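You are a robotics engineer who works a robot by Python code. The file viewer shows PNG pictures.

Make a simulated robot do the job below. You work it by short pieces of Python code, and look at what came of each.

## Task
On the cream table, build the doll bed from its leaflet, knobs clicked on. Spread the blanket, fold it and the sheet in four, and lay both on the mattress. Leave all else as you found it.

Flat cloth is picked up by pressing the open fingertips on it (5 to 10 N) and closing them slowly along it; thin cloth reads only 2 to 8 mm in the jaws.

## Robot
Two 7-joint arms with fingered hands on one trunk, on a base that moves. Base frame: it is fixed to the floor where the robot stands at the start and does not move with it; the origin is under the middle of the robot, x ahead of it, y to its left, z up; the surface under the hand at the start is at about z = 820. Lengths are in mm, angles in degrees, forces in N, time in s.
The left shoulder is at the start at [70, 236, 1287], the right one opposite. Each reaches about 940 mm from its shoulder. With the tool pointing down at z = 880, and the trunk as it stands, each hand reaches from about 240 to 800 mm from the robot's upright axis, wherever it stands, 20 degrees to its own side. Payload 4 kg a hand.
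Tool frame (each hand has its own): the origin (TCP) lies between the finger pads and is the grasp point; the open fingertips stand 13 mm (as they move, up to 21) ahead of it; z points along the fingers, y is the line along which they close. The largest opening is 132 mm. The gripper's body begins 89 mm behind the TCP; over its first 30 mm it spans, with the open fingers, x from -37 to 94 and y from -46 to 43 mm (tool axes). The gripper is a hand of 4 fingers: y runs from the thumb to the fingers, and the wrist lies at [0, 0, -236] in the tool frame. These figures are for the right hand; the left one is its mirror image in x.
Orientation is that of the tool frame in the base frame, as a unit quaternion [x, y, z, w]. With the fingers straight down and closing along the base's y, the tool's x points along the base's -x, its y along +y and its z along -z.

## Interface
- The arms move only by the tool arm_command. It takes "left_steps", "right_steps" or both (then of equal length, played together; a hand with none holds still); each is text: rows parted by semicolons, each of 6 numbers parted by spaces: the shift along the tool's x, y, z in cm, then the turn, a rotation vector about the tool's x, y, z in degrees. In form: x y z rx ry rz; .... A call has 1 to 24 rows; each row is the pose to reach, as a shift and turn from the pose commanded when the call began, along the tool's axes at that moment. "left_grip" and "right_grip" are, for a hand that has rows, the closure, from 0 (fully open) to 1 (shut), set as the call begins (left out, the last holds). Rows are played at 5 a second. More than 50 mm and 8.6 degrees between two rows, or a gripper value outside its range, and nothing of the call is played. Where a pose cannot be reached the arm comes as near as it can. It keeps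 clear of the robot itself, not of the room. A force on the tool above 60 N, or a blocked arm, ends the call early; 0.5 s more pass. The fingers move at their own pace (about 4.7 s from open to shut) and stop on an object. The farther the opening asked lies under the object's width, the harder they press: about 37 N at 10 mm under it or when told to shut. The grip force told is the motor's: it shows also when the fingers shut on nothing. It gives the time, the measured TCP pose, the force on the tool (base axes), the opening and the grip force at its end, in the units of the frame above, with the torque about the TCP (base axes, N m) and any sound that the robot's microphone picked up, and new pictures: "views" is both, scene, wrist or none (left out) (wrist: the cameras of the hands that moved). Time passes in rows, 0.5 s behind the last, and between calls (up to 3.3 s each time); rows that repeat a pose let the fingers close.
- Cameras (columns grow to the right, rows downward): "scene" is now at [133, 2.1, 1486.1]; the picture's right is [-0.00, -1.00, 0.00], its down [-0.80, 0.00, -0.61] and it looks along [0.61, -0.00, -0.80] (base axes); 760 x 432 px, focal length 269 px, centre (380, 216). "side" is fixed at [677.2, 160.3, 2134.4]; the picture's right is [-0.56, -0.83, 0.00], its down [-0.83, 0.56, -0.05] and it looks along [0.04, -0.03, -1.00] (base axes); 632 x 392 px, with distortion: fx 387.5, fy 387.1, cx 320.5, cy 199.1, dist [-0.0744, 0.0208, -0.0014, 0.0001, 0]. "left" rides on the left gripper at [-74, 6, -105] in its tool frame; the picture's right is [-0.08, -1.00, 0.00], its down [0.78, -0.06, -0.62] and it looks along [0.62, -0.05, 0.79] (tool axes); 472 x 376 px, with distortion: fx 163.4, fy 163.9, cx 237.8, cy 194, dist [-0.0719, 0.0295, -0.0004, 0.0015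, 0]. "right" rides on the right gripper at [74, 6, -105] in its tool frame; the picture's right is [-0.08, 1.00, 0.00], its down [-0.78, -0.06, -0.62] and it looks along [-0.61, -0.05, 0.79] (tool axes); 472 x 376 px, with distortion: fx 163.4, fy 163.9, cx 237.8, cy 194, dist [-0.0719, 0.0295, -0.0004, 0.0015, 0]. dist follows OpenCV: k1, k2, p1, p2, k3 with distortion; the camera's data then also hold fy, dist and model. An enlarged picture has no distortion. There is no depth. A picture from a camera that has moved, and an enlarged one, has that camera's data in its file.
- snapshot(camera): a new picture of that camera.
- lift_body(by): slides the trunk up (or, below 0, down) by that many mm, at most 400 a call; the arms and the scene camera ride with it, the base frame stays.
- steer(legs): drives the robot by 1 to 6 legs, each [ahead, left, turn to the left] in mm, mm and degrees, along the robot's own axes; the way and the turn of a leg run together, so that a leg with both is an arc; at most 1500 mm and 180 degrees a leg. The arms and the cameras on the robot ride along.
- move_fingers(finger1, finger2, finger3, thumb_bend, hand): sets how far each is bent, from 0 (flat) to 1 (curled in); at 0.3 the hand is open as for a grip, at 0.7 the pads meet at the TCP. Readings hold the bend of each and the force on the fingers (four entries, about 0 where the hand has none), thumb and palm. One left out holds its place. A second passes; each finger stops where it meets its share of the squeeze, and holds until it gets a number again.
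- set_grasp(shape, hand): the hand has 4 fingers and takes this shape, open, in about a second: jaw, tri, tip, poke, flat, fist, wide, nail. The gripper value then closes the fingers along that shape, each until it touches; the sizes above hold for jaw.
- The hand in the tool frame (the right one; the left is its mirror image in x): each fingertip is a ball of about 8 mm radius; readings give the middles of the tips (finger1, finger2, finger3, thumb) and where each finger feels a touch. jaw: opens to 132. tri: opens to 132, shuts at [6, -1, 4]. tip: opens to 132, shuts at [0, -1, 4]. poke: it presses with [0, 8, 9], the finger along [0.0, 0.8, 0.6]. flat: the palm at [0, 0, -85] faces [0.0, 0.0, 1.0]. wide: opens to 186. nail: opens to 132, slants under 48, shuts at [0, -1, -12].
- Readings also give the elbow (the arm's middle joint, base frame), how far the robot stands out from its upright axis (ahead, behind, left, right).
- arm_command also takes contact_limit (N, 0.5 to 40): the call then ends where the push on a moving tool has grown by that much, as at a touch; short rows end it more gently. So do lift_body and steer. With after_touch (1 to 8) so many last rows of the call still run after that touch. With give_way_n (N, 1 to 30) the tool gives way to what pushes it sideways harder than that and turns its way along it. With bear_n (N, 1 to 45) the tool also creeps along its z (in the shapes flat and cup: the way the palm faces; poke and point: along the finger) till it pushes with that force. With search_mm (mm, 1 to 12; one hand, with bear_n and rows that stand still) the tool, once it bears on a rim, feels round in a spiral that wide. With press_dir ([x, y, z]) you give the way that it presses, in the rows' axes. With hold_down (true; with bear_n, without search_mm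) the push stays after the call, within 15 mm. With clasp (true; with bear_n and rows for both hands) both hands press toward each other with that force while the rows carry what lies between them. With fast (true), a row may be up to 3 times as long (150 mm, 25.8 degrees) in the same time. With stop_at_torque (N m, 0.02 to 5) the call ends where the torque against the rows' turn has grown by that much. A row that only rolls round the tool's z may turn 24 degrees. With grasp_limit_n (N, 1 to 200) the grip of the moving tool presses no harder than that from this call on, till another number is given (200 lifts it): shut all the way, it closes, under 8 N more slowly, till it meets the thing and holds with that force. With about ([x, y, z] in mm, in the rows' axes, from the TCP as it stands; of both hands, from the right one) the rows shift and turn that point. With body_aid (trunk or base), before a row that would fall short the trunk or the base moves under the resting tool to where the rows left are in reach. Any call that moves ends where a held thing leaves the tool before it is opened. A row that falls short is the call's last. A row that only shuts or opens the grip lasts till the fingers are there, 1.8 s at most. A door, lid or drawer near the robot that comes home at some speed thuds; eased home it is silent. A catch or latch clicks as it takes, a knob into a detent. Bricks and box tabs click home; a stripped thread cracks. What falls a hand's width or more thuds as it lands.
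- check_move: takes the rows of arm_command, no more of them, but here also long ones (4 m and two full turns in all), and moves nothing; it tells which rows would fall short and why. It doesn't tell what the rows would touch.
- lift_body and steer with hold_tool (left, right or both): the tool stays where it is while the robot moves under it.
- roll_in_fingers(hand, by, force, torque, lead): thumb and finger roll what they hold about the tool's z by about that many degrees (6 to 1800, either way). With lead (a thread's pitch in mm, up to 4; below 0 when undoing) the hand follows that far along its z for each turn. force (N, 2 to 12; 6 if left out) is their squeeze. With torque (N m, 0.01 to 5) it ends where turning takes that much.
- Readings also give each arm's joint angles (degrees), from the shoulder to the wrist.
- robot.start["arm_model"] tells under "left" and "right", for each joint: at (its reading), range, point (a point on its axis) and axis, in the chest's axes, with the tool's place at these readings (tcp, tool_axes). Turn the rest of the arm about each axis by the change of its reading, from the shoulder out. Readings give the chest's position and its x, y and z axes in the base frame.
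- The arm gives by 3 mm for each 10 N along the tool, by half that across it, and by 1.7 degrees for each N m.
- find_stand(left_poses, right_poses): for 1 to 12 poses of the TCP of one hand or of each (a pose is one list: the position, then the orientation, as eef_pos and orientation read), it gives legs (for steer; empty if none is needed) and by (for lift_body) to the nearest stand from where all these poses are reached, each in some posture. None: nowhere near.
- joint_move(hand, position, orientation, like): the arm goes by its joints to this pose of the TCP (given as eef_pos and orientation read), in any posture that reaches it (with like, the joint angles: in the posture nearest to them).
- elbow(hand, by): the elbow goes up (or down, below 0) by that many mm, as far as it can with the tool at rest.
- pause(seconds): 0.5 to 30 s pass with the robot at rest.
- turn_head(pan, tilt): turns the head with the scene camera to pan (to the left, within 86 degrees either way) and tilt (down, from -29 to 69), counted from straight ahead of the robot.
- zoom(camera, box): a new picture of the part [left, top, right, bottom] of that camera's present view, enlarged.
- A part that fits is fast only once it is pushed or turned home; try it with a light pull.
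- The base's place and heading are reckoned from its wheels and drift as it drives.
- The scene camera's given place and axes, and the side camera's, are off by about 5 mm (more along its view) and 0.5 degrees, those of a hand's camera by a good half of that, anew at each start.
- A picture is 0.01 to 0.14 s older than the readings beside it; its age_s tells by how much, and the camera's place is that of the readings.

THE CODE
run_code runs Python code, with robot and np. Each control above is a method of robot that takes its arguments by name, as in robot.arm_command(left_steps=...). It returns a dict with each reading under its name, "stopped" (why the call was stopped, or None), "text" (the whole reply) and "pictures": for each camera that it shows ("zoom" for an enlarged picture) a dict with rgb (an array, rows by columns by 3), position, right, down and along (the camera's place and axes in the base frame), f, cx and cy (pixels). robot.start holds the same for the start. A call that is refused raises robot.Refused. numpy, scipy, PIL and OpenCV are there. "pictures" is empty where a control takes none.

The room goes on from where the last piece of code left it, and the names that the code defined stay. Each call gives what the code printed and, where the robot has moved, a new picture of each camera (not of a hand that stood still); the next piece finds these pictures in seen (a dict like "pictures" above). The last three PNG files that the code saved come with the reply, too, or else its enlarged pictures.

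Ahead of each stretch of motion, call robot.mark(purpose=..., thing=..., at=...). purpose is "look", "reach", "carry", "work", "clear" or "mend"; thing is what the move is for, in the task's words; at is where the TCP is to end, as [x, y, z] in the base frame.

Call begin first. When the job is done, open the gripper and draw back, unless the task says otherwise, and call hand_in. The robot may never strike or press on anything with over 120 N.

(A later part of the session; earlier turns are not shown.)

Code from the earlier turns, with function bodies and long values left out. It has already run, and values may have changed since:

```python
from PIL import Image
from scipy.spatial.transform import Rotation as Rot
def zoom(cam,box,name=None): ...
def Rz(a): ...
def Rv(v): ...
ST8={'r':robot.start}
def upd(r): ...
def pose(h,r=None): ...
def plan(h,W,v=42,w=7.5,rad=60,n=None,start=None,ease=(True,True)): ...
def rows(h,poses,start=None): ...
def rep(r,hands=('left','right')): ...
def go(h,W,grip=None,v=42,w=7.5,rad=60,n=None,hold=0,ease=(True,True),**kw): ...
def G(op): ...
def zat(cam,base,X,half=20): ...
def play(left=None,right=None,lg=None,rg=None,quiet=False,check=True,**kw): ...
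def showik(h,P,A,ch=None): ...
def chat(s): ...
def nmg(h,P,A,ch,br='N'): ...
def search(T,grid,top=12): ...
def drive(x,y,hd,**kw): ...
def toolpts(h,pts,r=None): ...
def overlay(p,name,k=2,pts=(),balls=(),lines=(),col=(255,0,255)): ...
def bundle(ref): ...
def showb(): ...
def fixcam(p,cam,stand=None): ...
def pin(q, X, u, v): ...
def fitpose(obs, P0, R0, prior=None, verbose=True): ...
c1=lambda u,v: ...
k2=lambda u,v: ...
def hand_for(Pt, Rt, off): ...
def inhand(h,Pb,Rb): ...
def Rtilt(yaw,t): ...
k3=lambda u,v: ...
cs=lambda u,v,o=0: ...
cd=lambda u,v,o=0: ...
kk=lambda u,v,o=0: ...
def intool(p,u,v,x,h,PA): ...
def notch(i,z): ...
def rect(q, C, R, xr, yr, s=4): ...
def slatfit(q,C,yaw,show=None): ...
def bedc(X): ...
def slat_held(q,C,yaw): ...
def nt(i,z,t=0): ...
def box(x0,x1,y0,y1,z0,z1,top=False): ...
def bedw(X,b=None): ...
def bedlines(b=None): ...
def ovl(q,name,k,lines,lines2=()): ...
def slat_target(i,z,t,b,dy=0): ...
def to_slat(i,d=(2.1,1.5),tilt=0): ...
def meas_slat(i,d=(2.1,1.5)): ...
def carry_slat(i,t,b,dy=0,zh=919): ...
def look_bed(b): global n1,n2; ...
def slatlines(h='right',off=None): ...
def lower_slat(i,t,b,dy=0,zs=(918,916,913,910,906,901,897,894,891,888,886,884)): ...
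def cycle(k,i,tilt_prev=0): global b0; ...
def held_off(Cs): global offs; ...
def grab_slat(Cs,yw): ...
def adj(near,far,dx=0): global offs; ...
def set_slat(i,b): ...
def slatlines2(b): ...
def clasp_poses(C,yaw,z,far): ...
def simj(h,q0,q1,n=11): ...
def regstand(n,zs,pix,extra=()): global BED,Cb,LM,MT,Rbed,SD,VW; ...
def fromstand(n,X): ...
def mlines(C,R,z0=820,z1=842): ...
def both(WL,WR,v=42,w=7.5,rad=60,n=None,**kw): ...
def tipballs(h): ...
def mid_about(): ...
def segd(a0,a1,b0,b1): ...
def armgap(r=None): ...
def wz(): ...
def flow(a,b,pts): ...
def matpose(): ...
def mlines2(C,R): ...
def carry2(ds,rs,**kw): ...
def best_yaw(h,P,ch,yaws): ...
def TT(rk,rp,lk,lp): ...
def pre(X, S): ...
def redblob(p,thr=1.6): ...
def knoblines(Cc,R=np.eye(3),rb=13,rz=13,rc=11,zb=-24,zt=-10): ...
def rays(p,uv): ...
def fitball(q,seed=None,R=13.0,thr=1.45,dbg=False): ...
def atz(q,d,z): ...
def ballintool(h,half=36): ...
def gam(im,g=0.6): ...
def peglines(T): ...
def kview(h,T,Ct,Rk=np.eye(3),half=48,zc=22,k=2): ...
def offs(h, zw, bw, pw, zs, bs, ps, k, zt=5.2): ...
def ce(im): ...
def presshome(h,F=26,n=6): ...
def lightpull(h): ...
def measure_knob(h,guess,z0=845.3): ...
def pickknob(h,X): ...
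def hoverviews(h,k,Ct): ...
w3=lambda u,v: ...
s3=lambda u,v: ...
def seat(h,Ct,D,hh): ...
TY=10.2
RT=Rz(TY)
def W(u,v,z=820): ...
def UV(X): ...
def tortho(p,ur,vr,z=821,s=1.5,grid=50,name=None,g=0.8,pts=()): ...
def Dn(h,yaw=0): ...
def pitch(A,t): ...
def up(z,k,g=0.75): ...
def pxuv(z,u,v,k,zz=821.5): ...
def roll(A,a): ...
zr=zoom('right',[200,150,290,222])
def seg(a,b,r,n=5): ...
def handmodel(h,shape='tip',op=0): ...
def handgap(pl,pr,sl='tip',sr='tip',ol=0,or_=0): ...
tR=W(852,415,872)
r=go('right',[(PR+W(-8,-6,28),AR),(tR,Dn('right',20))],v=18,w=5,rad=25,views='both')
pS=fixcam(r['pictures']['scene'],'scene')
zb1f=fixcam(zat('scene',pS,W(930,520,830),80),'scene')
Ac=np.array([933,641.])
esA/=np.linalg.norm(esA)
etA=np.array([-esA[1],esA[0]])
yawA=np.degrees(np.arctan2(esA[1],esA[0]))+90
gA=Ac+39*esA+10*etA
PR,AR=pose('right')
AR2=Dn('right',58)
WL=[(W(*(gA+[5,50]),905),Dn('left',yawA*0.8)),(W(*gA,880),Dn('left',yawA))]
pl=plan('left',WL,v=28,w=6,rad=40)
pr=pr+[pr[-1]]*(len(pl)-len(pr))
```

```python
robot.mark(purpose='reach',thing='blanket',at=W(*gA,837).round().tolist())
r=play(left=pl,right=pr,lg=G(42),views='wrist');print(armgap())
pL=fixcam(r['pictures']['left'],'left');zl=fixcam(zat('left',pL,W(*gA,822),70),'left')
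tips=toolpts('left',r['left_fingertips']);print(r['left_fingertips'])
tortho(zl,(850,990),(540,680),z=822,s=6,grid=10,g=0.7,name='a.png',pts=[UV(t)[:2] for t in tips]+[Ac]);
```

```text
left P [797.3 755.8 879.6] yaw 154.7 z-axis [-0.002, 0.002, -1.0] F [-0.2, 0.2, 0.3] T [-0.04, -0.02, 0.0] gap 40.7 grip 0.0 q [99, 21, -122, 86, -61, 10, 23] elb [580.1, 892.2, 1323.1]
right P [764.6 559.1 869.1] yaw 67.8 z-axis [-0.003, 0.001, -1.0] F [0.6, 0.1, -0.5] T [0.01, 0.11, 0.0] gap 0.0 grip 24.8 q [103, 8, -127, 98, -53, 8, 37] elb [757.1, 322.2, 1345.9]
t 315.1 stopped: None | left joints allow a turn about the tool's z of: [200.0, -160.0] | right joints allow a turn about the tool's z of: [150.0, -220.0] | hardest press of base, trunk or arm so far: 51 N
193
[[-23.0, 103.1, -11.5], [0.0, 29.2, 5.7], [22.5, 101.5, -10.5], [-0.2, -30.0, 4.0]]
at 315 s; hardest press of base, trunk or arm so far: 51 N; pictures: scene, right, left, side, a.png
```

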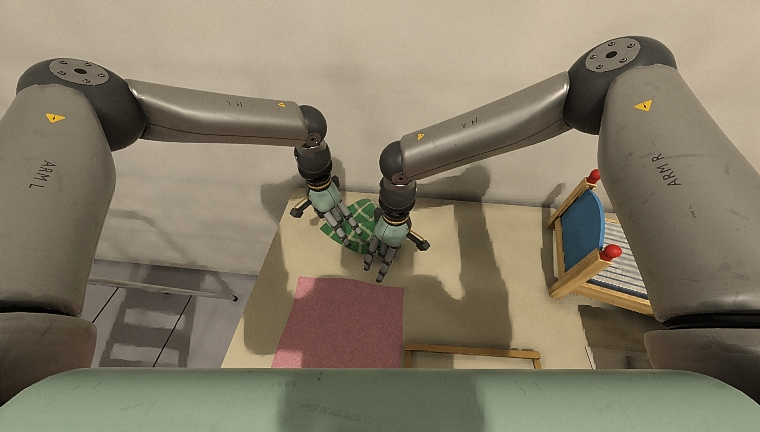

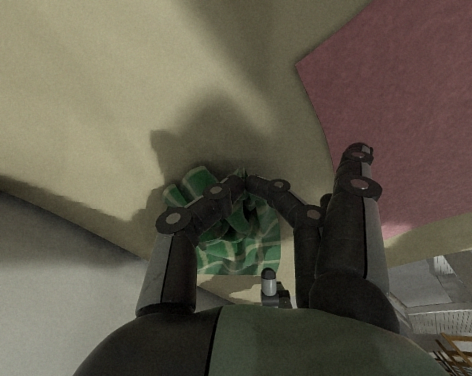

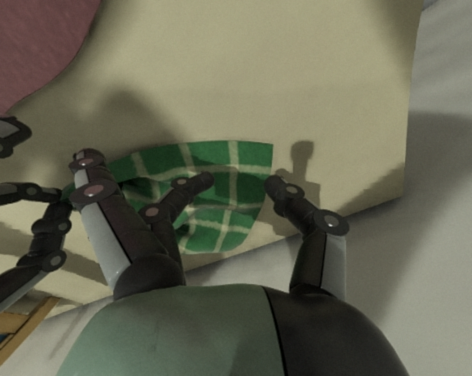

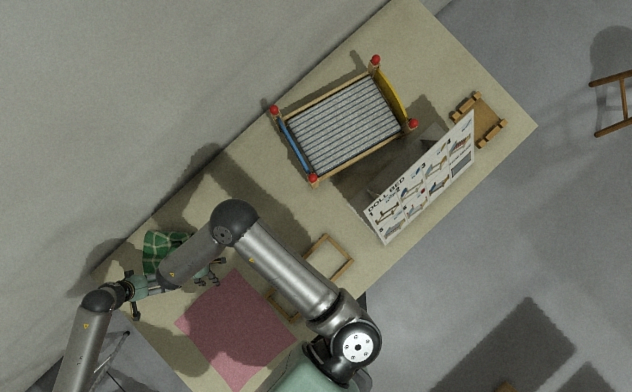

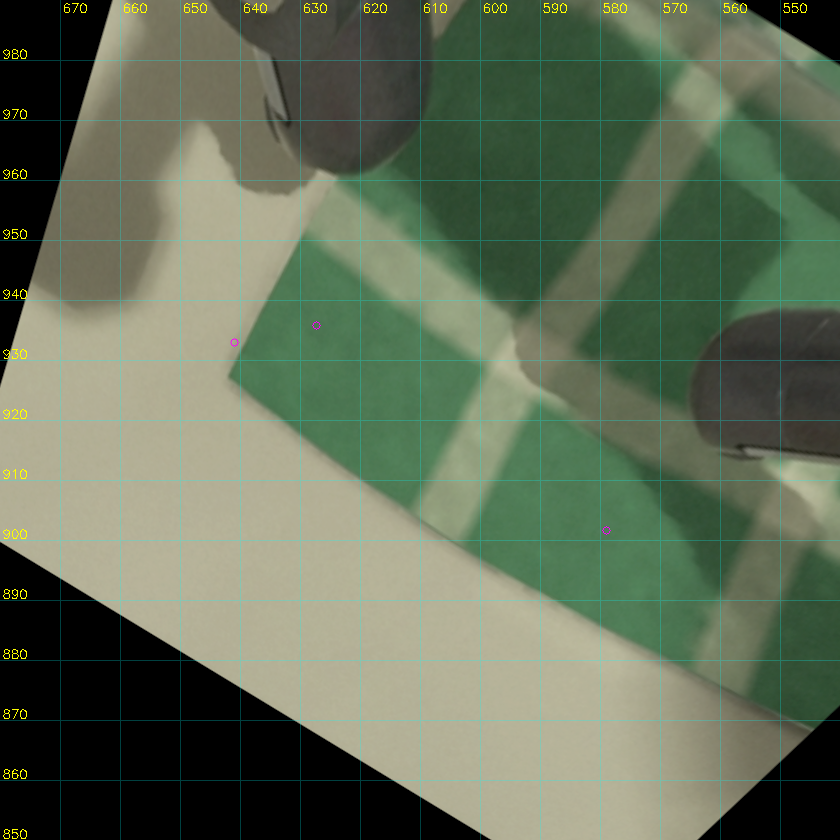

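```python
def balance(h,r0,r):
    F=np.array(r[h+'_contact_force'])-r0[h+'_contact_force'];T=np.array(r[h+'_ft_torque'])-r0[h+'_ft_torque']
    P,A=pose(h,r);Ft=A.T@F;Tt=A.T@T*1000
    y=(Tt[0]+14*Ft[1])/Ft[2];x=(14*Ft[0]-Tt[1])/Ft[2];return x,y,F[2]
def press_close(hs,F=8,lim=25,half=30,nrows=12):
    r0=ST8['r']
    r=upd(robot.arm_command(**{h+'_steps':'; '.join(['0 0 0 0 0 0']*4) for h in hs},bear_n=F,views='none'));rep(r,hs)
    a={}
    for h in hs:
        x,y,f=balance(h,r0,r);c=float(np.clip(-y/half*0.9,-1.2,1.2));print(h,'load at x %.0f y %.0f, %.1f N; roll %.2f'%(x,y,f,c))
        a[h+'_steps']='; '.join(['0 0 0 %.2f 0 0'%c]*nrows);a[h+'_grip']=1.0
    r=upd(robot.arm_command(**a,grasp_limit_n=lim,bear_n=F,views='wrist'));rep(r,hs)
    for h in hs: print(r[h+'_finger forces'],r[h+'_fingertips'])
    return r
PL,AL=pose('left');g=PL+W(*(-4.5*etA+1.5*esA),0);g[2]=837.5
r=go('left',[(g,roll(Dn('left',yawA),-0.4))],v=16)
robot.mark(purpose='work',thing='blanket',at=[round(g[0]),round(g[1]),834])
r=press_close(['left'],nrows=13)
zl=zoom('left',[190,140,300,228]);Image.fromarray(up(zl,2.0,0.65)).save('a.png')
```

```text
left P [793.7 757.1 837.7] yaw 154.7 z-axis [0.001, -0.006, -1.0] F [-0.2, 0.0, 0.5] T [-0.01, -0.03, 0.0] gap 40.7 grip 0.1 q [94, 21, -124, 83, -58, 7, 22] elb [581.9, 891.0, 1296.0]
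t 316.5 stopped: None | left joints allow a turn about the tool's z of: [200.0, -160.0] | hardest press of base, trunk or arm so far: 51 N
left P [793.4 756.3 834.1] yaw 154.7 z-axis [0.003, -0.003, -1.0] F [-0.9, 0.6, 7.1] T [0.03, -0.06, 0.02] gap 41.6 grip 0.1 q [94, 21, -124, 83, -58, 7, 22] elb [583.0, 890.1, 1292.9]
t 317.4 stopped: None | left_mean force: [-0.8, 0.76, 4.61] | right_mean force: [0.61, 0.19, -0.49] | left joints allow a turn about the tool's z of: [200.0, -160.0] | hardest press of base, trunk or arm so far: 51 N
left load at x 3 y -7, 6.6 N; roll 0.21
left P [793.9 755.4 833.6] yaw 154.5 z-axis [0.003, -0.003, -1.0] F [-0.3, -0.9, 5.4] T [-0.15, -0.01, 0.01] gap 3.9 grip 25.3 q [94, 21, -124, 83, -58, 7, 22] elb [583.0, 890.1, 1292.9]
t 320.5 stopped: None | left_mean force: [-0.21, -0.06, 7.72] | right_mean force: [0.69, 1.01, -0.69] | left joints allow a turn about the tool's z of: [200.0, -160.0] | hardest press of base, trunk or arm so far: 51 N
[0.0, 0.1, 0.0, 0.0, 0.1, 0.1] [[-23.5, 97.4, -8.9], [-0.2, 15.4, 4.6], [23.2, 94.6, -5.7], [0.1, -2.9, 1.9]]
at 321 s; hardest press of base, trunk or arm so far: 51 N; pictures: scene, left, side, a.png
```

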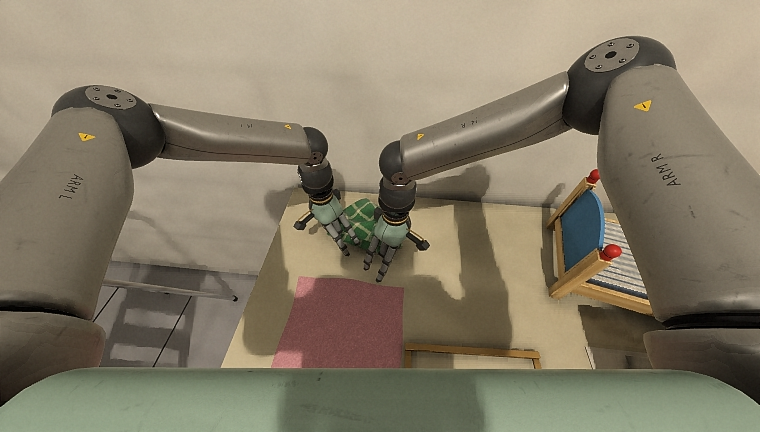

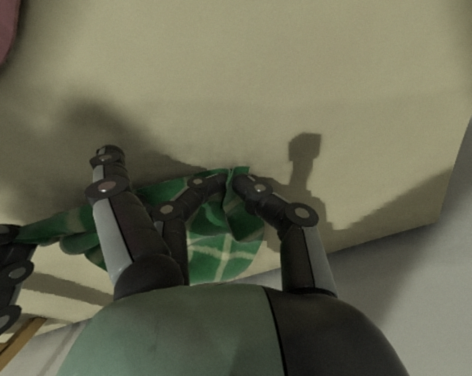

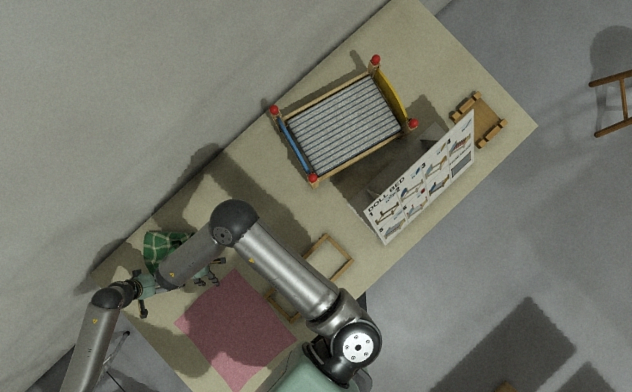

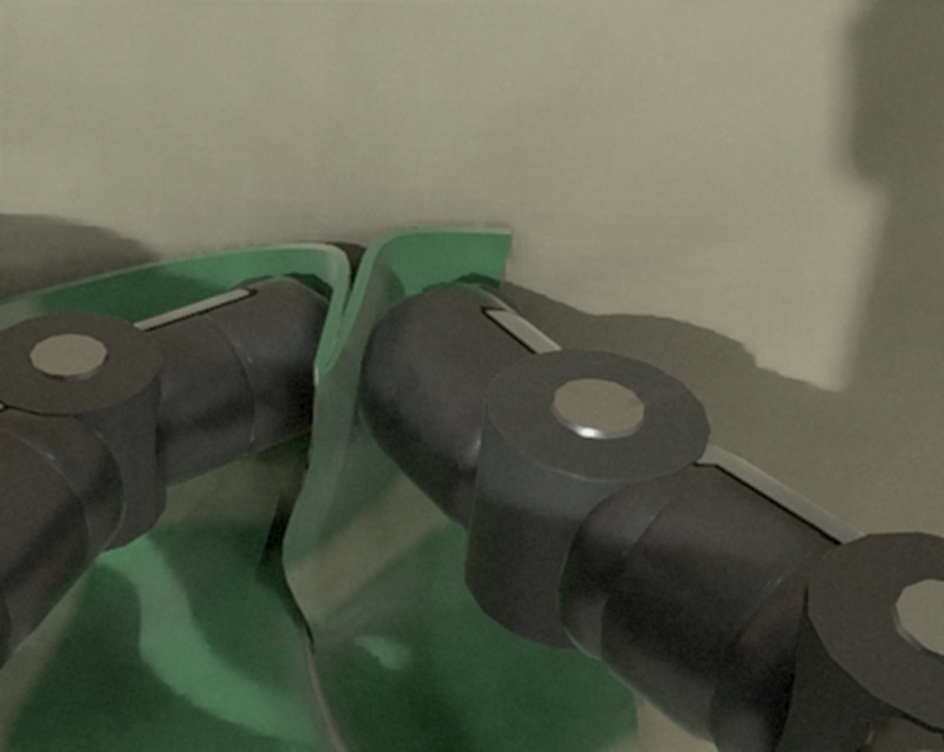

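```python
def pinchpt(h):
    t=np.array(ST8['r'][h+'_fingertips']);return (t[1]+t[3])/2
cL=pinchpt('left');cR=pinchpt('right');PL,AL=pose('left');PR,AR=pose('right')
pL_=PL+AL@cL;pR_=PR+AR@cR;print(cL,cR,UV(pL_).round(),UV(pR_).round(),np.linalg.norm(pL_-pR_).round(1))
Dfree=np.linalg.norm(pL_-pR_)
def pair(u,v,z,ang=0,D=None,yl=0,yr=55,t=0,dz=0):
    # both TCP poses for the held edge: middle (u,v,z), turned by ang from the v axis
    D=D or Dfree-6;e=Rz(ang)@[0,1,0];m=np.array([u,v,z],float);out=[]
    for h,sg,y,c in (('left',1,yl,cL),('right',-1,yr,cR)):
        A=Rv(RT@Rz(ang)@np.array([0,-t,0.]))@Dn(h,ang+y);out.append((RT@(m+sg*(e*D/2+[0,0,dz/2]))-A@c,A))
    return out
S9=(*W(350,225)[:2],TY,1290)
c=ST8['r']['robot x, y, heading'];dh=c[2]-TY
m=UV(pre(W(935,203,1172),S9));print(m,dh)
K=[pair(886,505,885,-13,yl=-17,yr=70),pair(905,480,1020,-3,yl=-6,yr=60,t=6),pair(m[0],m[1],m[2],dh,t=14)]
n=16
pl=plan('left',[k[0] for k in K],n=n,rad=40);pr=plan('right',[k[1] for k in K],n=n,rad=40)
print([round(float(np.linalg.norm(a[0]+a[1]@cL-b[0]-b[1]@cR))) for a,b in zip(pl,pr)],[handgap(a,b) for a,b in zip(pl,pr)])
print(robot.check_move(left_steps=rows('left',pl),right_steps=rows('right',pr))['text'][:300])
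ch=chat(S9)
for (u,z,t) in [(935,1172,14),(1020,1160,16),(860,990,10),(700,836,0)]:
    a,b=pair(u,203,z,t=t);print(u,z,int(nmg('left',*a,ch)),int(nmg('right',*b,ch)));showik('right',*b,ch)
```

```text
[-0.1  6.2  3.2] [0.5 3.3 4.7] [911. 598. 830.] [849. 417. 865.] 194.2
[ 948.2  435.3 1172. ] 5.900000000000002
[193, 192, 192, 193, 193, 192, 192, 192, 192, 192, 191, 190, 189, 189, 188, 188] [48, 43, 40, 37, 34, 30, 27, 25, 23, 22, 21, 20, 20, 20, 20, 20]
every row is in reach
left fingertips at the last pose, as now bent (base frame): [[830.0, 597.0, 1170.0], [832.0, 679.0, 1168.0], [872.0, 614.0, 1180.0], [826.0, 696.0, 1170.0]]
right fingertips at the last pose, as now bent (base frame): [[800.0, 511.0, 1155.0], [875.0, 510.0, 1170.0], [819.0, 553
935 1172 20 20
right [ 903.  272. 1177.]
    sw 12 60 best mg 21 [137, 18, -125, 96, -63, 28, 20] elb [668, 25, 1524]
1020 1160 20 20
right [ 986.  287. 1165.]
    sw 15 60 best mg 20 [128, 12, -127, 76, -64, 28, 9] elb [699, 69, 1488]
860 990 24 23
right [830. 258. 995.]
    sw 15 75 best mg 24 [117, 23, -123, 112, -60, 5, 31] elb [729, 9, 1425]
700 836 22 20
right [673. 230. 841.]
    sw 21 84 best mg 21 [95, 22, -126, 123, -59, -14, 41] elb [758, 21, 1301]
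at 321 s; hardest press of base, trunk or arm so far: 51 N; pictures: scene, side
```

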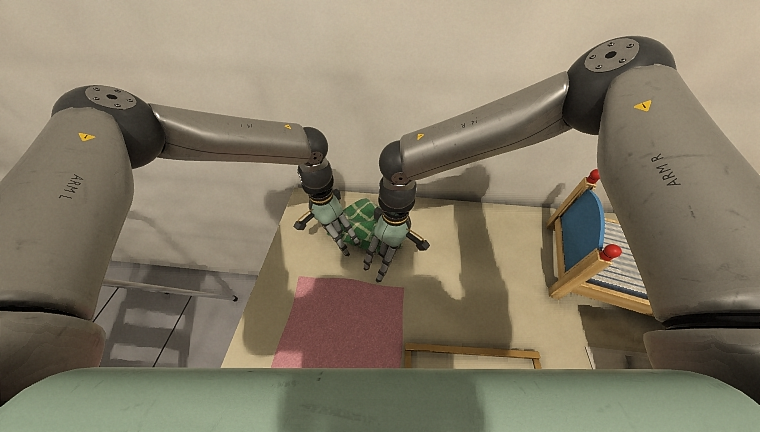

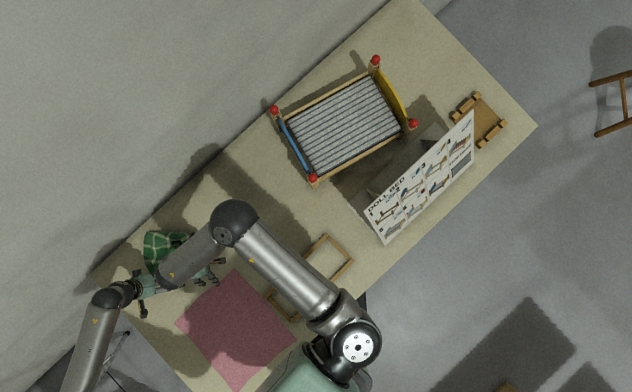

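```python
K=[pair(886,505,885,-13,yl=-16,yr=72),pair(905,480,1020,-3,yl=0,yr=66,t=6),pair(m[0],m[1],m[2],dh,yl=8,yr=62,t=14)]
pl=plan('left',[k[0] for k in K],n=n,rad=40);pr=plan('right',[k[1] for k in K],n=n,rad=40)
pl=[(p+[0,0,2.5],A) for p,A in pl]
print(min(handgap(a,b) for a,b in zip(pl,pr)))
robot.mark(purpose='work',thing='blanket',at=pr[-1][0].round().tolist())
r=play(left=pl,right=pr,views='both');print(armgap())
```

```text
33
left P [ 826.   692.4 1174.9] yaw -155.8 z-axis [0.233, 0.068, -0.97] F [-0.9, 1.1, 0.5] T [-0.2, -0.11, -0.08] gap 4.1 grip 25.0 q [131, 18, -114, 96, -72, 24, 84] elb [522.0, 849.9, 1503.1]
right P [ 883.3  506.5 1177.4] yaw 79.1 z-axis [0.236, 0.062, -0.97] F [0.7, -0.7, -0.5] T [0.13, 0.12, 0.01] gap 0.0 grip 25.1 q [136, 21, -122, 99, -66, 26, 13] elb [681.0, 224.0, 1520.0]
t 325.2 stopped: None | left joints allow a turn about the tool's z of: [270.0, -90.0] | right joints allow a turn about the tool's z of: [160.0, -190.0] | hardest press of base, trunk or arm so far: 51 N
175
at 325 s; hardest press of base, trunk or arm so far: 51 N; pictures: scene, right, left, side
```

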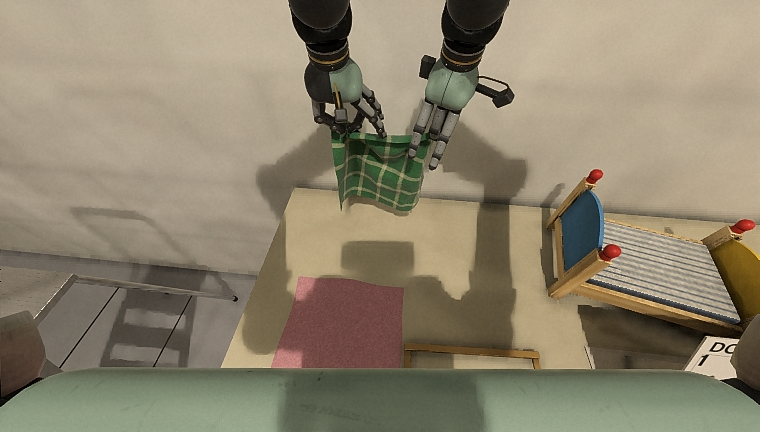

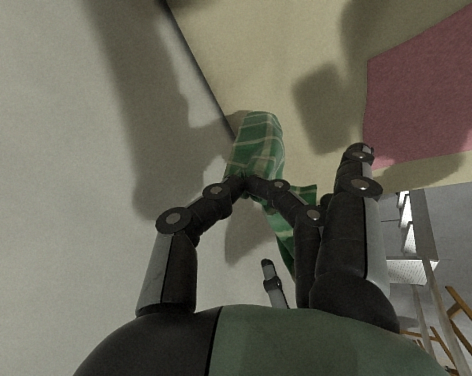

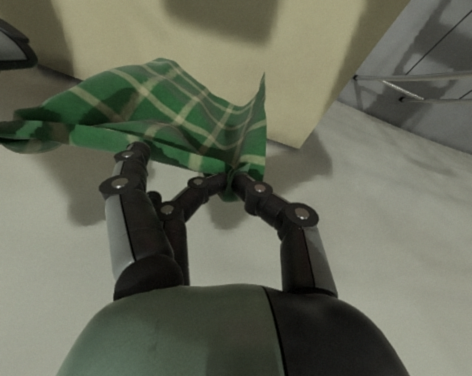

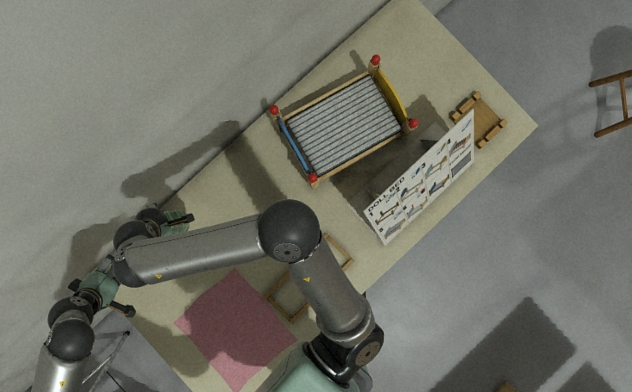

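```python
za=zoom('scene',[300,115,480,217]);Image.fromarray(up(za,2.4)).save('a.png')
zr=zoom('right',[190,95,350,222]);zl=zoom('left',[80,40,300,215])
Image.fromarray(np.hstack([up(zr,2),up(zl,2)])).save('b.png')
```

```text
at 325 s; hardest press of base, trunk or arm so far: 51 N; pictures: a.png, b.png
```

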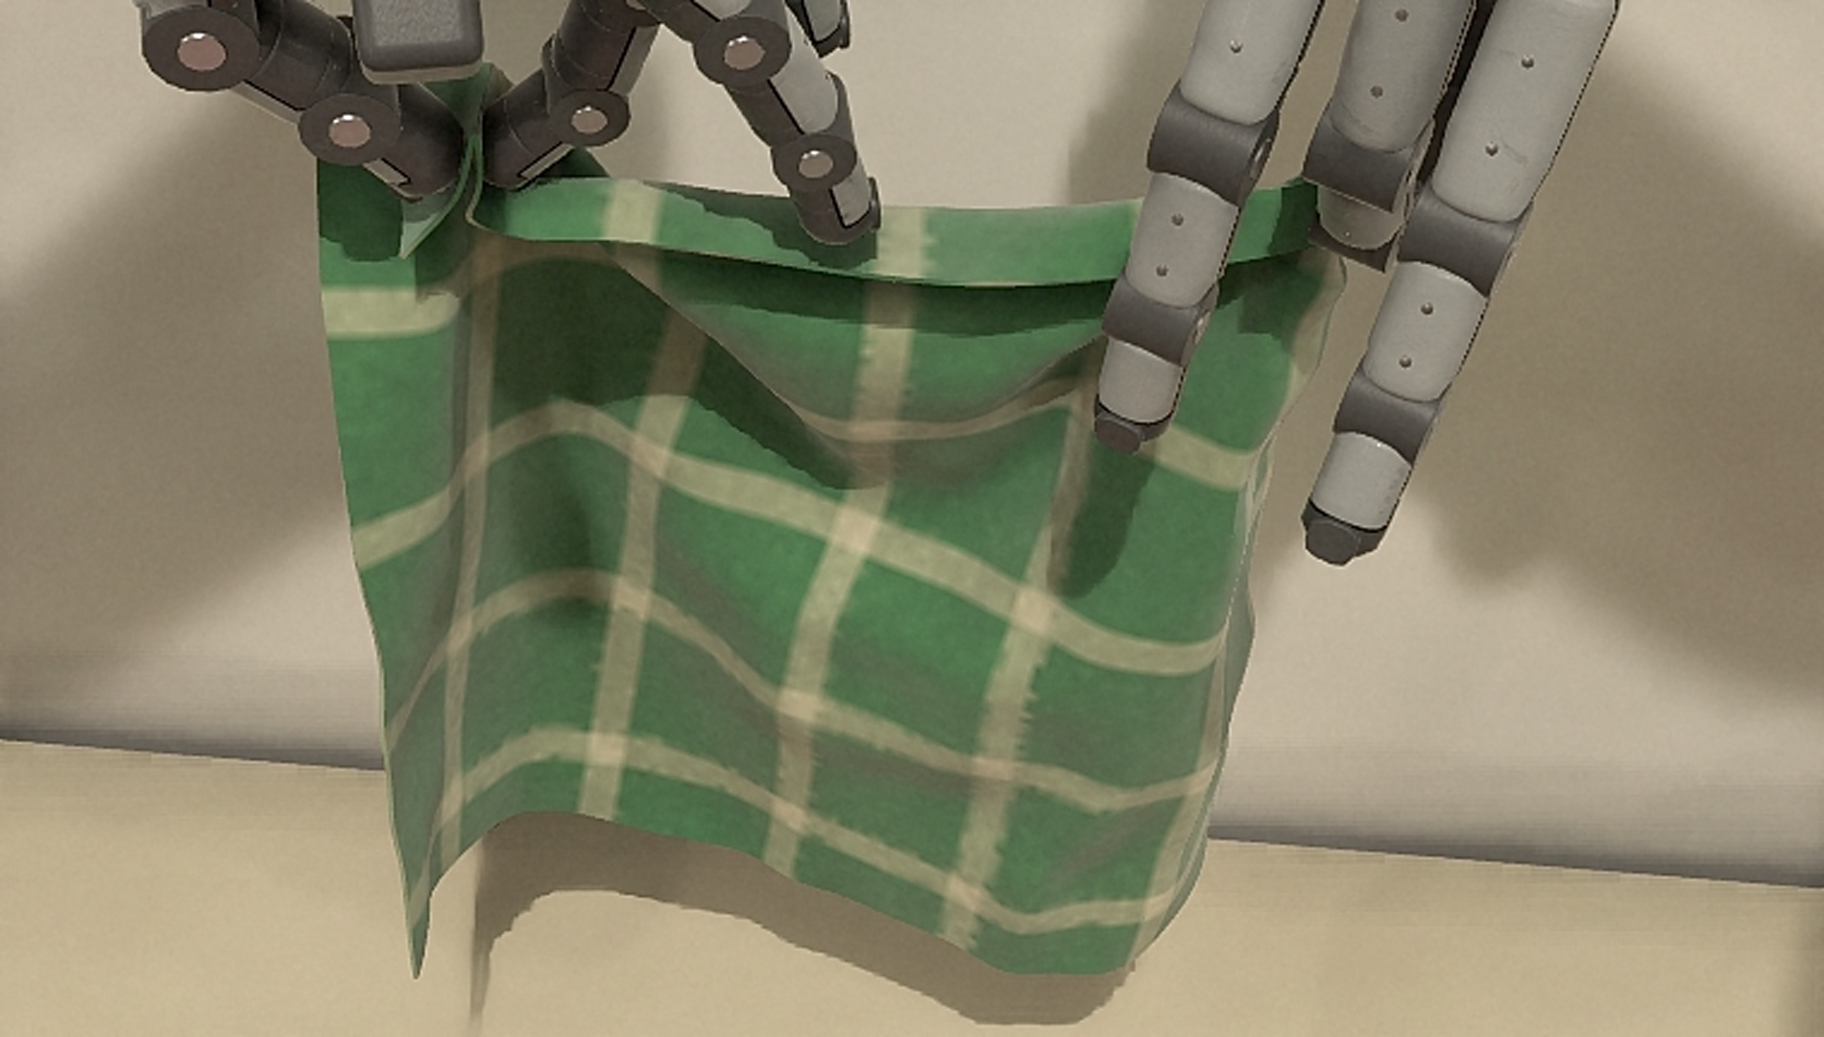

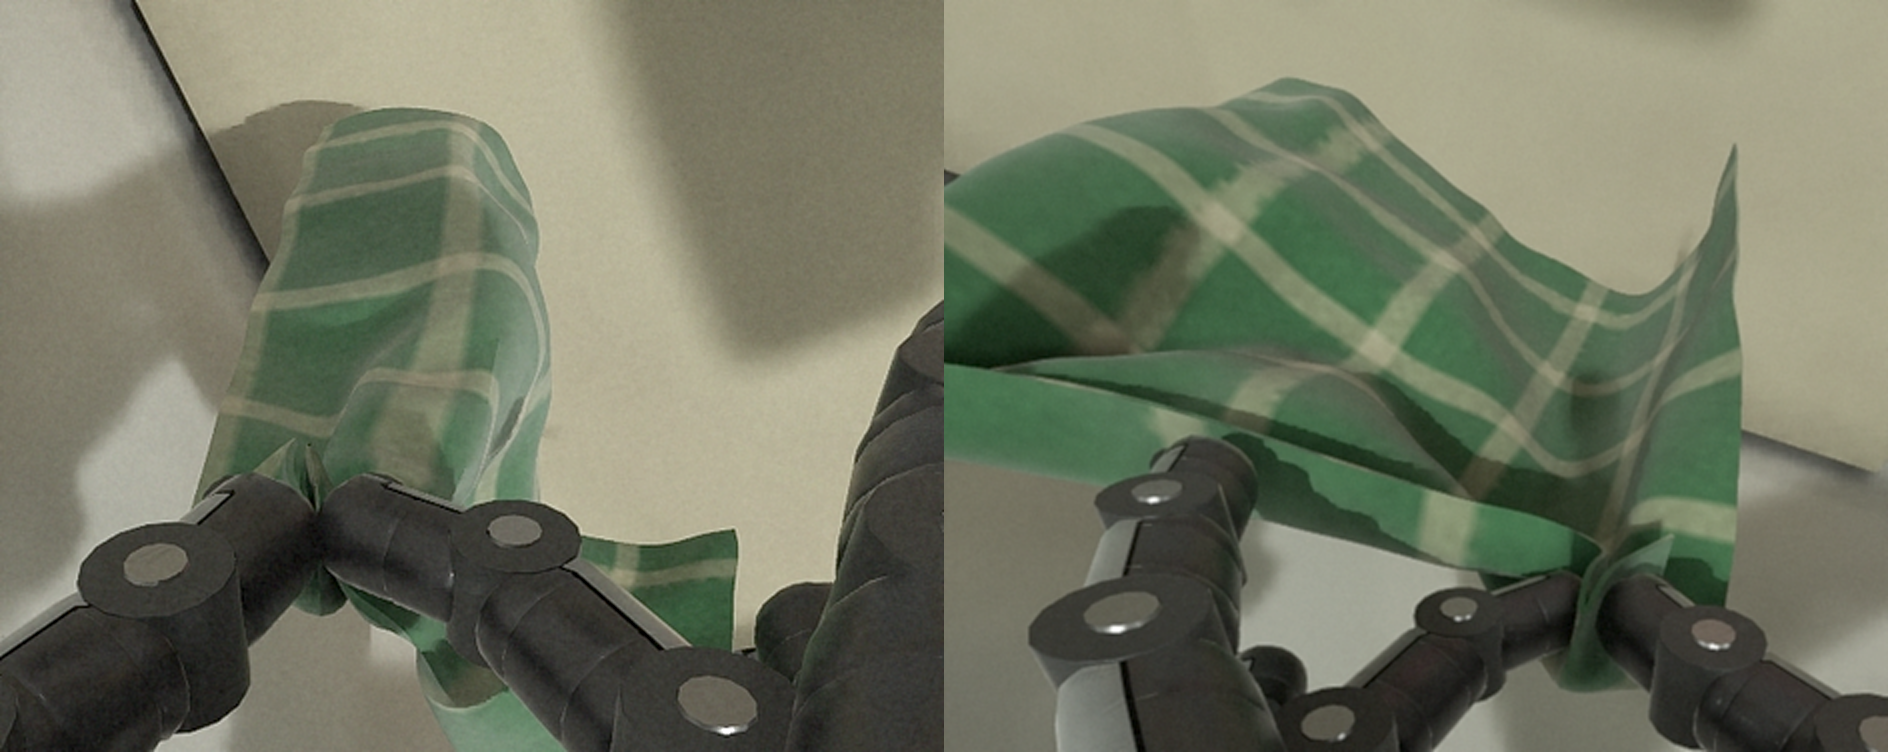

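```python
def pair2(u,v,z,D=None,yl=0,yr=55,t=0,rl=0,rr=0,ang=0):
    # rl, rr: lean of each wrist outward
    D=D or Dfree-6;e=Rz(ang)@[0,1,0];m=np.array([u,v,z],float);out=[]
    for h,sg,y,ro,c in (('left',1,yl,rl,cL),('right',-1,yr,rr,cR)):
        A=Rv(RT@Rz(ang)@np.array([0,-t,0.]))@Rv(RT@Rz(ang)@np.array([-sg*ro,0,0.]))@Dn(h,ang+y);out.append((RT@(m+sg*e*D/2)-A@c,A))
    return out
a,b=pair2(900,200,1100,rl=20);print(UV(a[1][:,2]).round(2))
for rl,rr in [(0,0),(15,0),(25,0),(0,15),(0,25),(25,-8),(-8,25)]:
    print(rl,rr,{(yl,yr):handgap(*pair2(900,200,1100,yl=yl,yr=yr,rl=rl,rr=rr)) for yl,yr in [(10,45),(0,45),(-10,45),(-20,45),(-30,45),(0,35),(-15,35),(-30,35)]})
```

```text
[-0.  -0.3 -0.9]
0 0 {(10, 45): 17, (0, 45): 8, (-10, 45): -2, (-20, 45): 1, (-30, 45): 5, (0, 35): -9, (-15, 35): -7, (-30, 35): -12}
15 0 {(10, 45): 20, (0, 45): 10, (-10, 45): 9, (-20, 45): 12, (-30, 45): 9, (0, 35): -1, (-15, 35): 6, (-30, 35): -1}
25 0 {(10, 45): 24, (0, 45): 20, (-10, 45): 19, (-20, 45): 22, (-30, 45): 19, (0, 35): 11, (-15, 35): 16, (-30, 35): 11}
0 15 {(10, 45): 18, (0, 45): 10, (-10, 45): 12, (-20, 45): 15, (-30, 45): 9, (0, 35): 2, (-15, 35): 9, (-30, 35): 3}
0 25 {(10, 45): 24, (0, 45): 17, (-10, 45): 20, (-20, 45): 22, (-30, 45): 17, (0, 35): 12, (-15, 35): 17, (-30, 35): 13}
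25 -8 {(10, 45): 20, (0, 45): 15, (-10, 45): 19, (-20, 45): 18, (-30, 45): 15, (0, 35): 10, (-15, 35): 13, (-30, 35): 11}
-8 25 {(10, 45): 28, (0, 45): 24, (-10, 45): 26, (-20, 45): 28, (-30, 45): 24, (0, 35): 18, (-15, 35): 23, (-30, 35): 18}
at 325 s; hardest press of base, trunk or arm so far: 51 N; pictures: none, as the robot has not moved
```

```python
robot.mark(purpose='carry',thing='blanket',at=W(990,110,1160).round().tolist())
r=drive(*S9[:3])
PL,AL=pose('left');PR,AR=pose('right');print(UV(PL+AL@cL).round(),UV(PR+AR@cR).round())
a,b=pair2(992,205,1150,yl=-24,yr=41,t=14,rl=25,D=Dfree-5)
pl=plan('left',[a],n=8);pr=plan('right',[b],n=8)
print([handgap(x,y) for x,y in zip(pl,pr)],[round(float(np.linalg.norm(x[0]+x[1]@cL-y[0]-y[1]@cR))) for x,y in zip(pl,pr)])
if min(handgap(x,y) for x,y in zip(pl,pr))>10:
    r=play(left=pl,right=pr,views='both');print(armgap())
    pS=fixcam(r['pictures']['scene'],'scene');za=zat('scene',pS,W(992,205,990),100);Image.fromarray(up(za,2.2)).save('a.png')
```

```text
left P [ 863.3  465.4 1174.7] yaw -161.7 z-axis [0.24, 0.046, -0.97] F [-0.9, 0.8, 0.4] T [-0.15, -0.11, -0.07] gap 4.1 grip 25.2 q [131, 18, -114, 96, -72, 24, 84] elb [577.0, 654.0, 1502.9]
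right P [ 901.4  273.8 1177.7] yaw 73.3 z-axis [0.237, 0.046, -0.97] F [1.0, -0.5, -0.5] T [0.12, 0.15, 0.01] gap 0.0 grip 25.7 q [136, 21, -122, 99, -66, 26, 12] elb [672.0, 12.1, 1519.1]
t 327.5 stopped: None | hardest press of base, trunk or arm so far: 51 N
[302.5, 288.1, 10.1] [308.5, 285.7, 1289.6]
[ 934.  299. 1172.] [ 934.  111. 1172.]
[32, 24, 18, 14, 15, 18, 18, 18] [188, 188, 188, 188, 188, 189, 189, 189]
left P [ 924.7  477.9 1151.1] yaw 166.9 z-axis [0.297, -0.376, -0.878] F [-0.5, 0.1, 0.3] T [0.02, -0.05, 0.02] gap 4.4 grip 25.0 q [123, 31, -118, 91, -48, 27, 43] elb [566.9, 733.0, 1445.9]
right P [ 958.1  282.5 1155.2] yaw 52.1 z-axis [0.236, 0.04, -0.971] F [0.8, -0.6, -0.7] T [0.12, 0.12, 0.03] gap 0.0 grip 24.9 q [129, 17, -123, 85, -67, 26, 25] elb [700.0, 39.8, 1488.9]
t 331.3 stopped: None | left joints allow a turn about the tool's z of: [230.0, -140.0] | right joints allow a turn about the tool's z of: [150.0, -210.0] | hardest press of base, trunk or arm so far: 51 N
241
at 333 s; hardest press of base, trunk or arm so far: 51 N; pictures: scene, right, left, side, a.png
```

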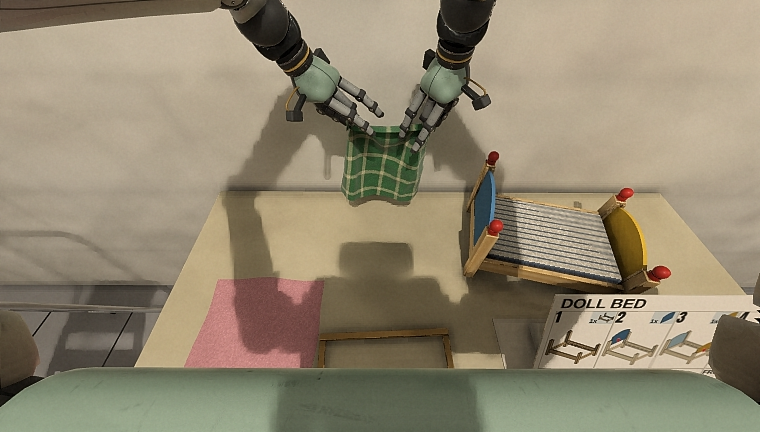

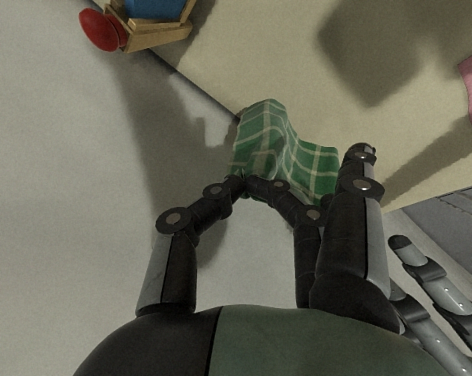

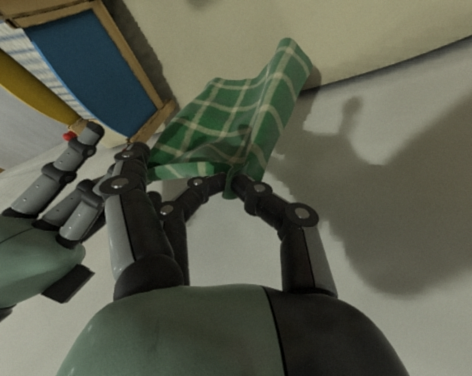

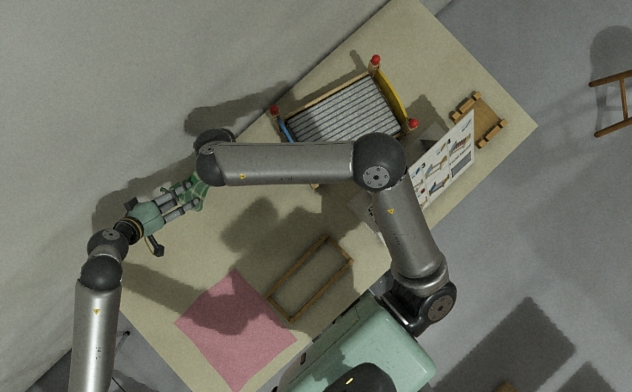

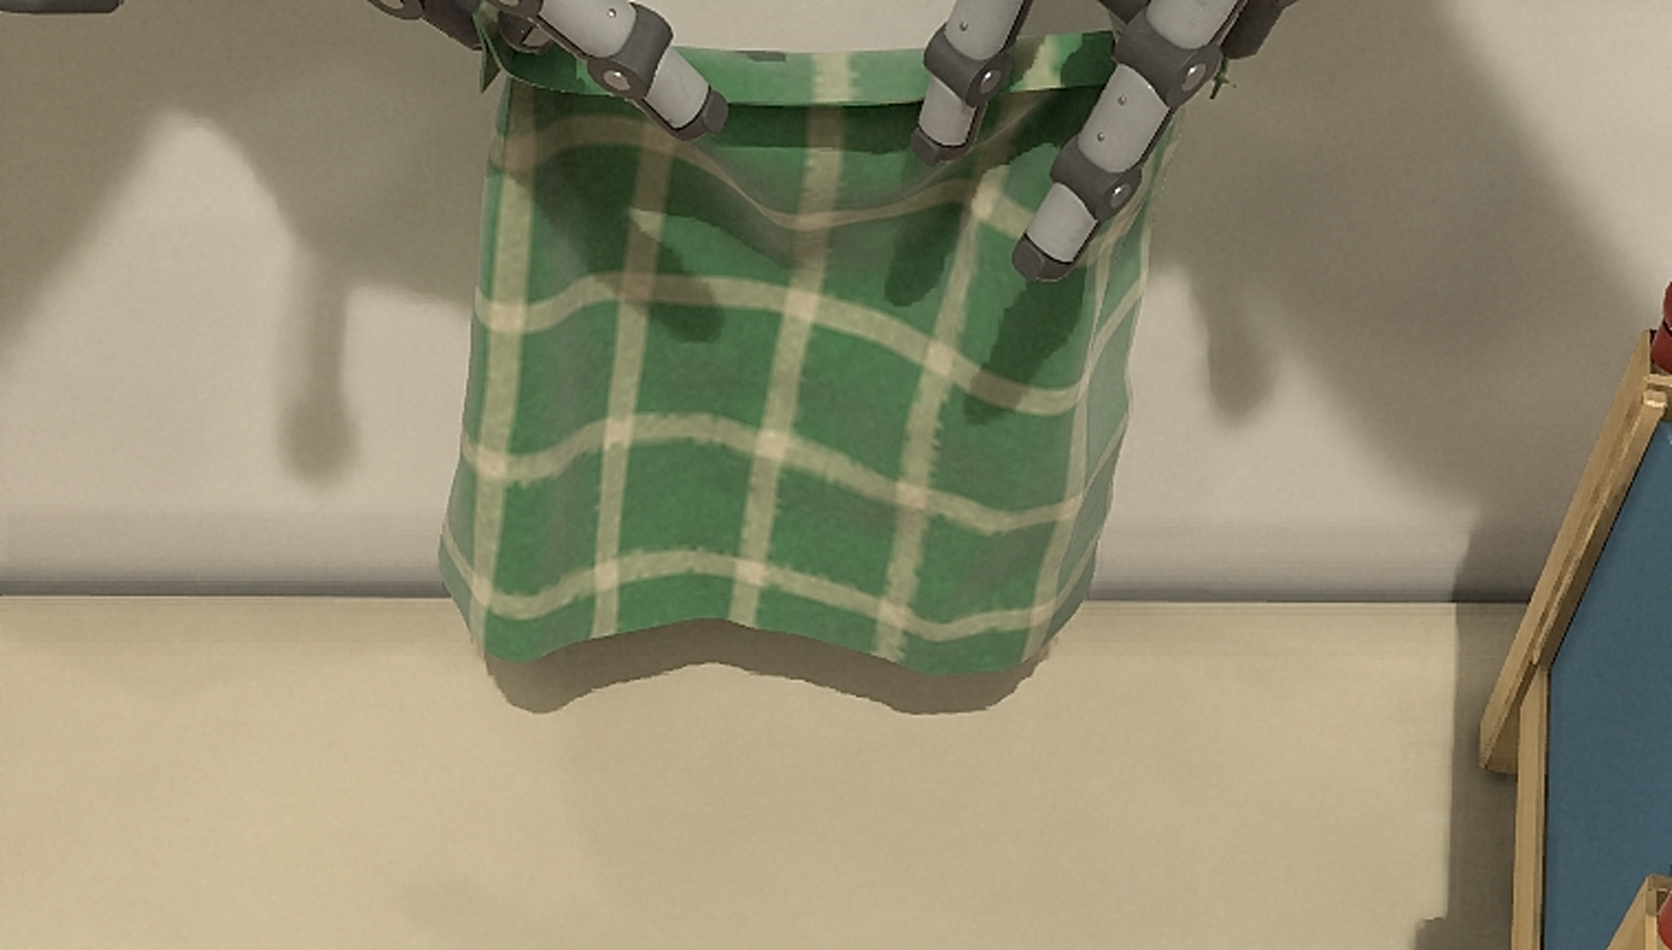

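```python
zaf=fixcam(za,'scene');pR=fixcam(r['pictures']['right'],'right');zr=fixcam(zoom('right',[215,85,355,197]),'right')
Image.fromarray(up(zr,2.5)).save('a.png')
for nm,uv in dict(L=(520,662),M=(715,619),R=(940,675),Rc=(1092,590),Lc=(440,555),stripe=(750,572)).items():
    d=rays(zaf,(np.array(uv)+.5)/2.2-.5)[0];print(nm,[UV(atz(zaf,d,z)).round().tolist() for z in (850,875,900)])
```

```text
L [[1034.0, 320.0, 850.0], [1012.0, 316.0, 875.0], [990.0, 313.0, 900.0]]
M [[1057.0, 246.0, 850.0], [1034.0, 245.0, 875.0], [1011.0, 244.0, 900.0]]
R [[1029.0, 160.0, 850.0], [1007.0, 162.0, 875.0], [986.0, 165.0, 900.0]]
Rc [[1074.0, 98.0, 850.0], [1050.0, 103.0, 875.0], [1027.0, 108.0, 900.0]]
Lc [[1089.0, 355.0, 850.0], [1066.0, 351.0, 875.0], [1042.0, 346.0, 900.0]]
stripe [[1082.0, 232.0, 850.0], [1058.0, 232.0, 875.0], [1035.0, 232.0, 900.0]]
at 334 s; hardest press of base, trunk or arm so far: 51 N; pictures: a.png
```

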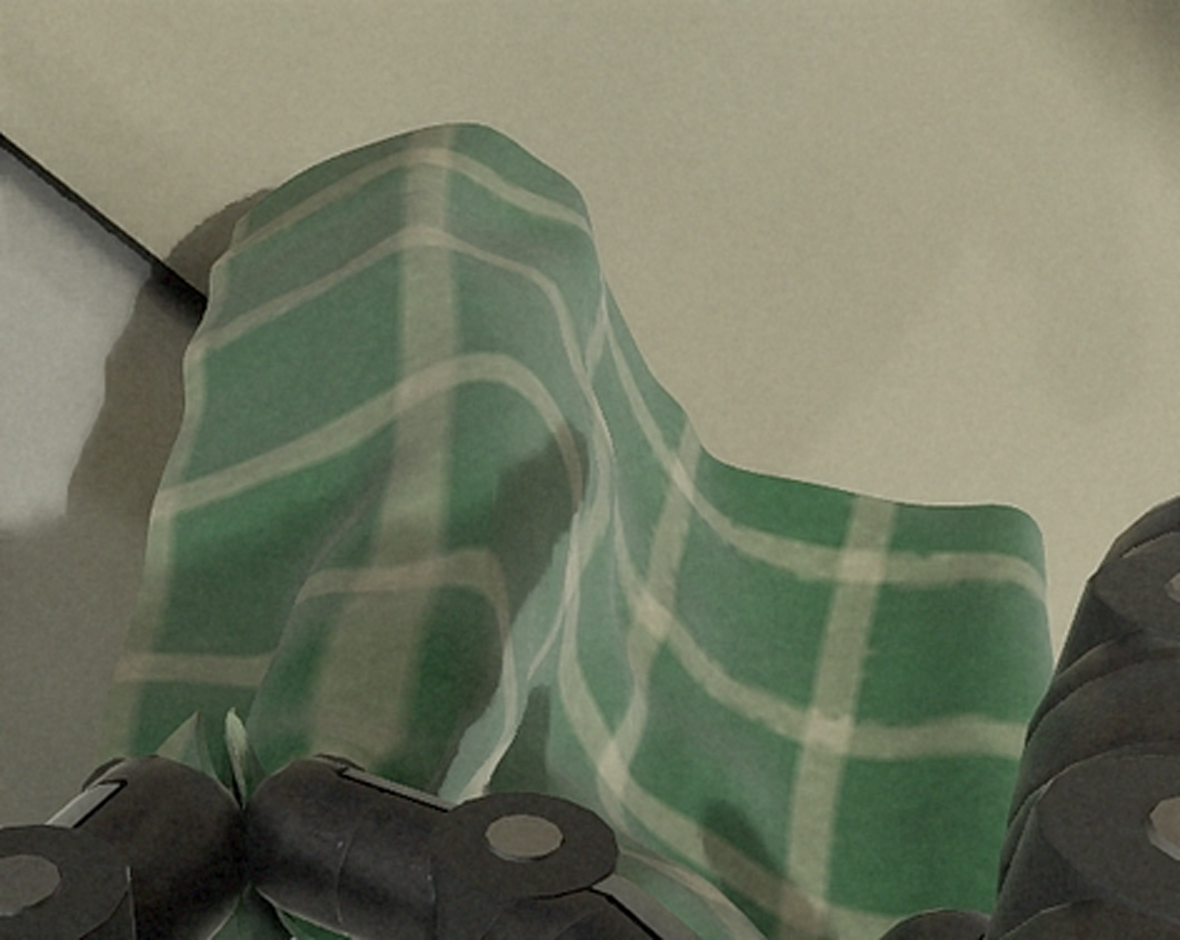

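```python
D=Dfree-4
K=[pair2(995,205,1088,D,-24,41,12,25),pair2(935,205,1035,D,-24,41,8,25),pair2(845,205,945,D,-24,42,2,25),pair2(775,205,888,D,-14,50,-3,16),pair2(712,205,858,D,2,60,-4,3)]
def path2(K,n,wts=None):
    # the same progress for both hands, eased at both ends
    P0=[pose('left'),pose('right')];KK=[P0]+K
    mid=np.array([(k[0][0]+k[1][0])/2 for k in KK]);s=np.r_[0,np.cumsum(np.linalg.norm(np.diff(mid,axis=0),axis=1)+1e-3)]
    w=np.ones(n);w[0]=.5;w[-1]=.35;w[-2]=.7;ss=np.cumsum(w)/w.sum()*s[-1];out=[]
    from scipy.spatial.transform import Slerp
    from scipy.interpolate import PchipInterpolator
    for j in (0,1):
        Pp=PchipInterpolator(s,np.array([k[j][0] for k in KK]))(ss);Rr=Slerp(s,Rot.from_matrix([k[j][1] for k in KK]))(np.clip(ss,0,s[-1])).as_matrix();out.append(list(zip(Pp,Rr)))
    return out
pl,pr=path2(K,20)
print([handgap(x,y) for x,y in zip(pl,pr)],[round(float(np.linalg.norm(x[0]+x[1]@cL-y[0]-y[1]@cR))) for x,y in zip(pl,pr)])
print(max(np.degrees(Rot.from_matrix(a[1].T@b[1]).magnitude()) for a,b in zip(pl[:-1],pl[1:])))
robot.mark(purpose='work',thing='blanket',at=pr[-1][0].round().tolist())
r=play(left=pl,right=pr,views='both');print(armgap())
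def topview(name='a.png',ur=(640,1080),vr=(0,430),s=2.2,half=120,side=True,z=822,pts=()):
    pS=fixcam(robot.snapshot(camera='scene')['pictures']['scene'],'scene');c=W(np.mean(ur)-25,np.mean(vr),z)
    zs=fixcam(zat('scene',pS,c,half),'scene');ims=[tortho(zs,ur,vr,z=z,s=s,pts=pts)]
    if side:
        p=fixcam(robot.snapshot(camera='side')['pictures']['side'],'side',0);zd=fixcam(zat('side',p,W(np.mean(ur),np.mean(vr),z),half*1.15),'side',0);ims.append(tortho(zd,ur,vr,z=z,s=s,g=0.7,pts=pts))
    Image.fromarray(np.hstack(ims)).save(name);return zs
zs=topview()
```

```text
[18, 19, 19, 19, 19, 19, 19, 19, 19, 19, 20, 20, 20, 21, 19, 18, 18, 23, 27, 29] [190, 190, 190, 190, 190, 190, 190, 190, 190, 190, 190, 190, 190, 190, 190, 190, 190, 190, 190, 190]
6.85927455703268
left P [644.2 428.1 862.6] yaw -168.0 z-axis [-0.064, -0.061, -0.996] F [0.0, -0.1, 0.1] T [-0.02, -0.01, -0.02] gap 4.4 grip 24.7 q [98, 21, -124, 122, -56, -5, 98] elb [640.1, 687.1, 1323.0]
right P [685.9 234.  861.8] yaw 70.4 z-axis [-0.068, -0.011, -0.998] F [0.3, 0.3, -0.4] T [-0.02, 0.08, 0.02] gap 0.0 grip 25.5 q [101, 24, -128, 123, -56, -5, 33] elb [755.9, 9.0, 1334.0]
t 339.3 stopped: None | left joints allow a turn about the tool's z of: [270.0, -80.0] | right joints allow a turn about the tool's z of: [140.0, -210.0] | hardest press of base, trunk or arm so far: 51 N
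203
at 339 s; hardest press of base, trunk or arm so far: 51 N; pictures: scene, right, left, side, a.png
```

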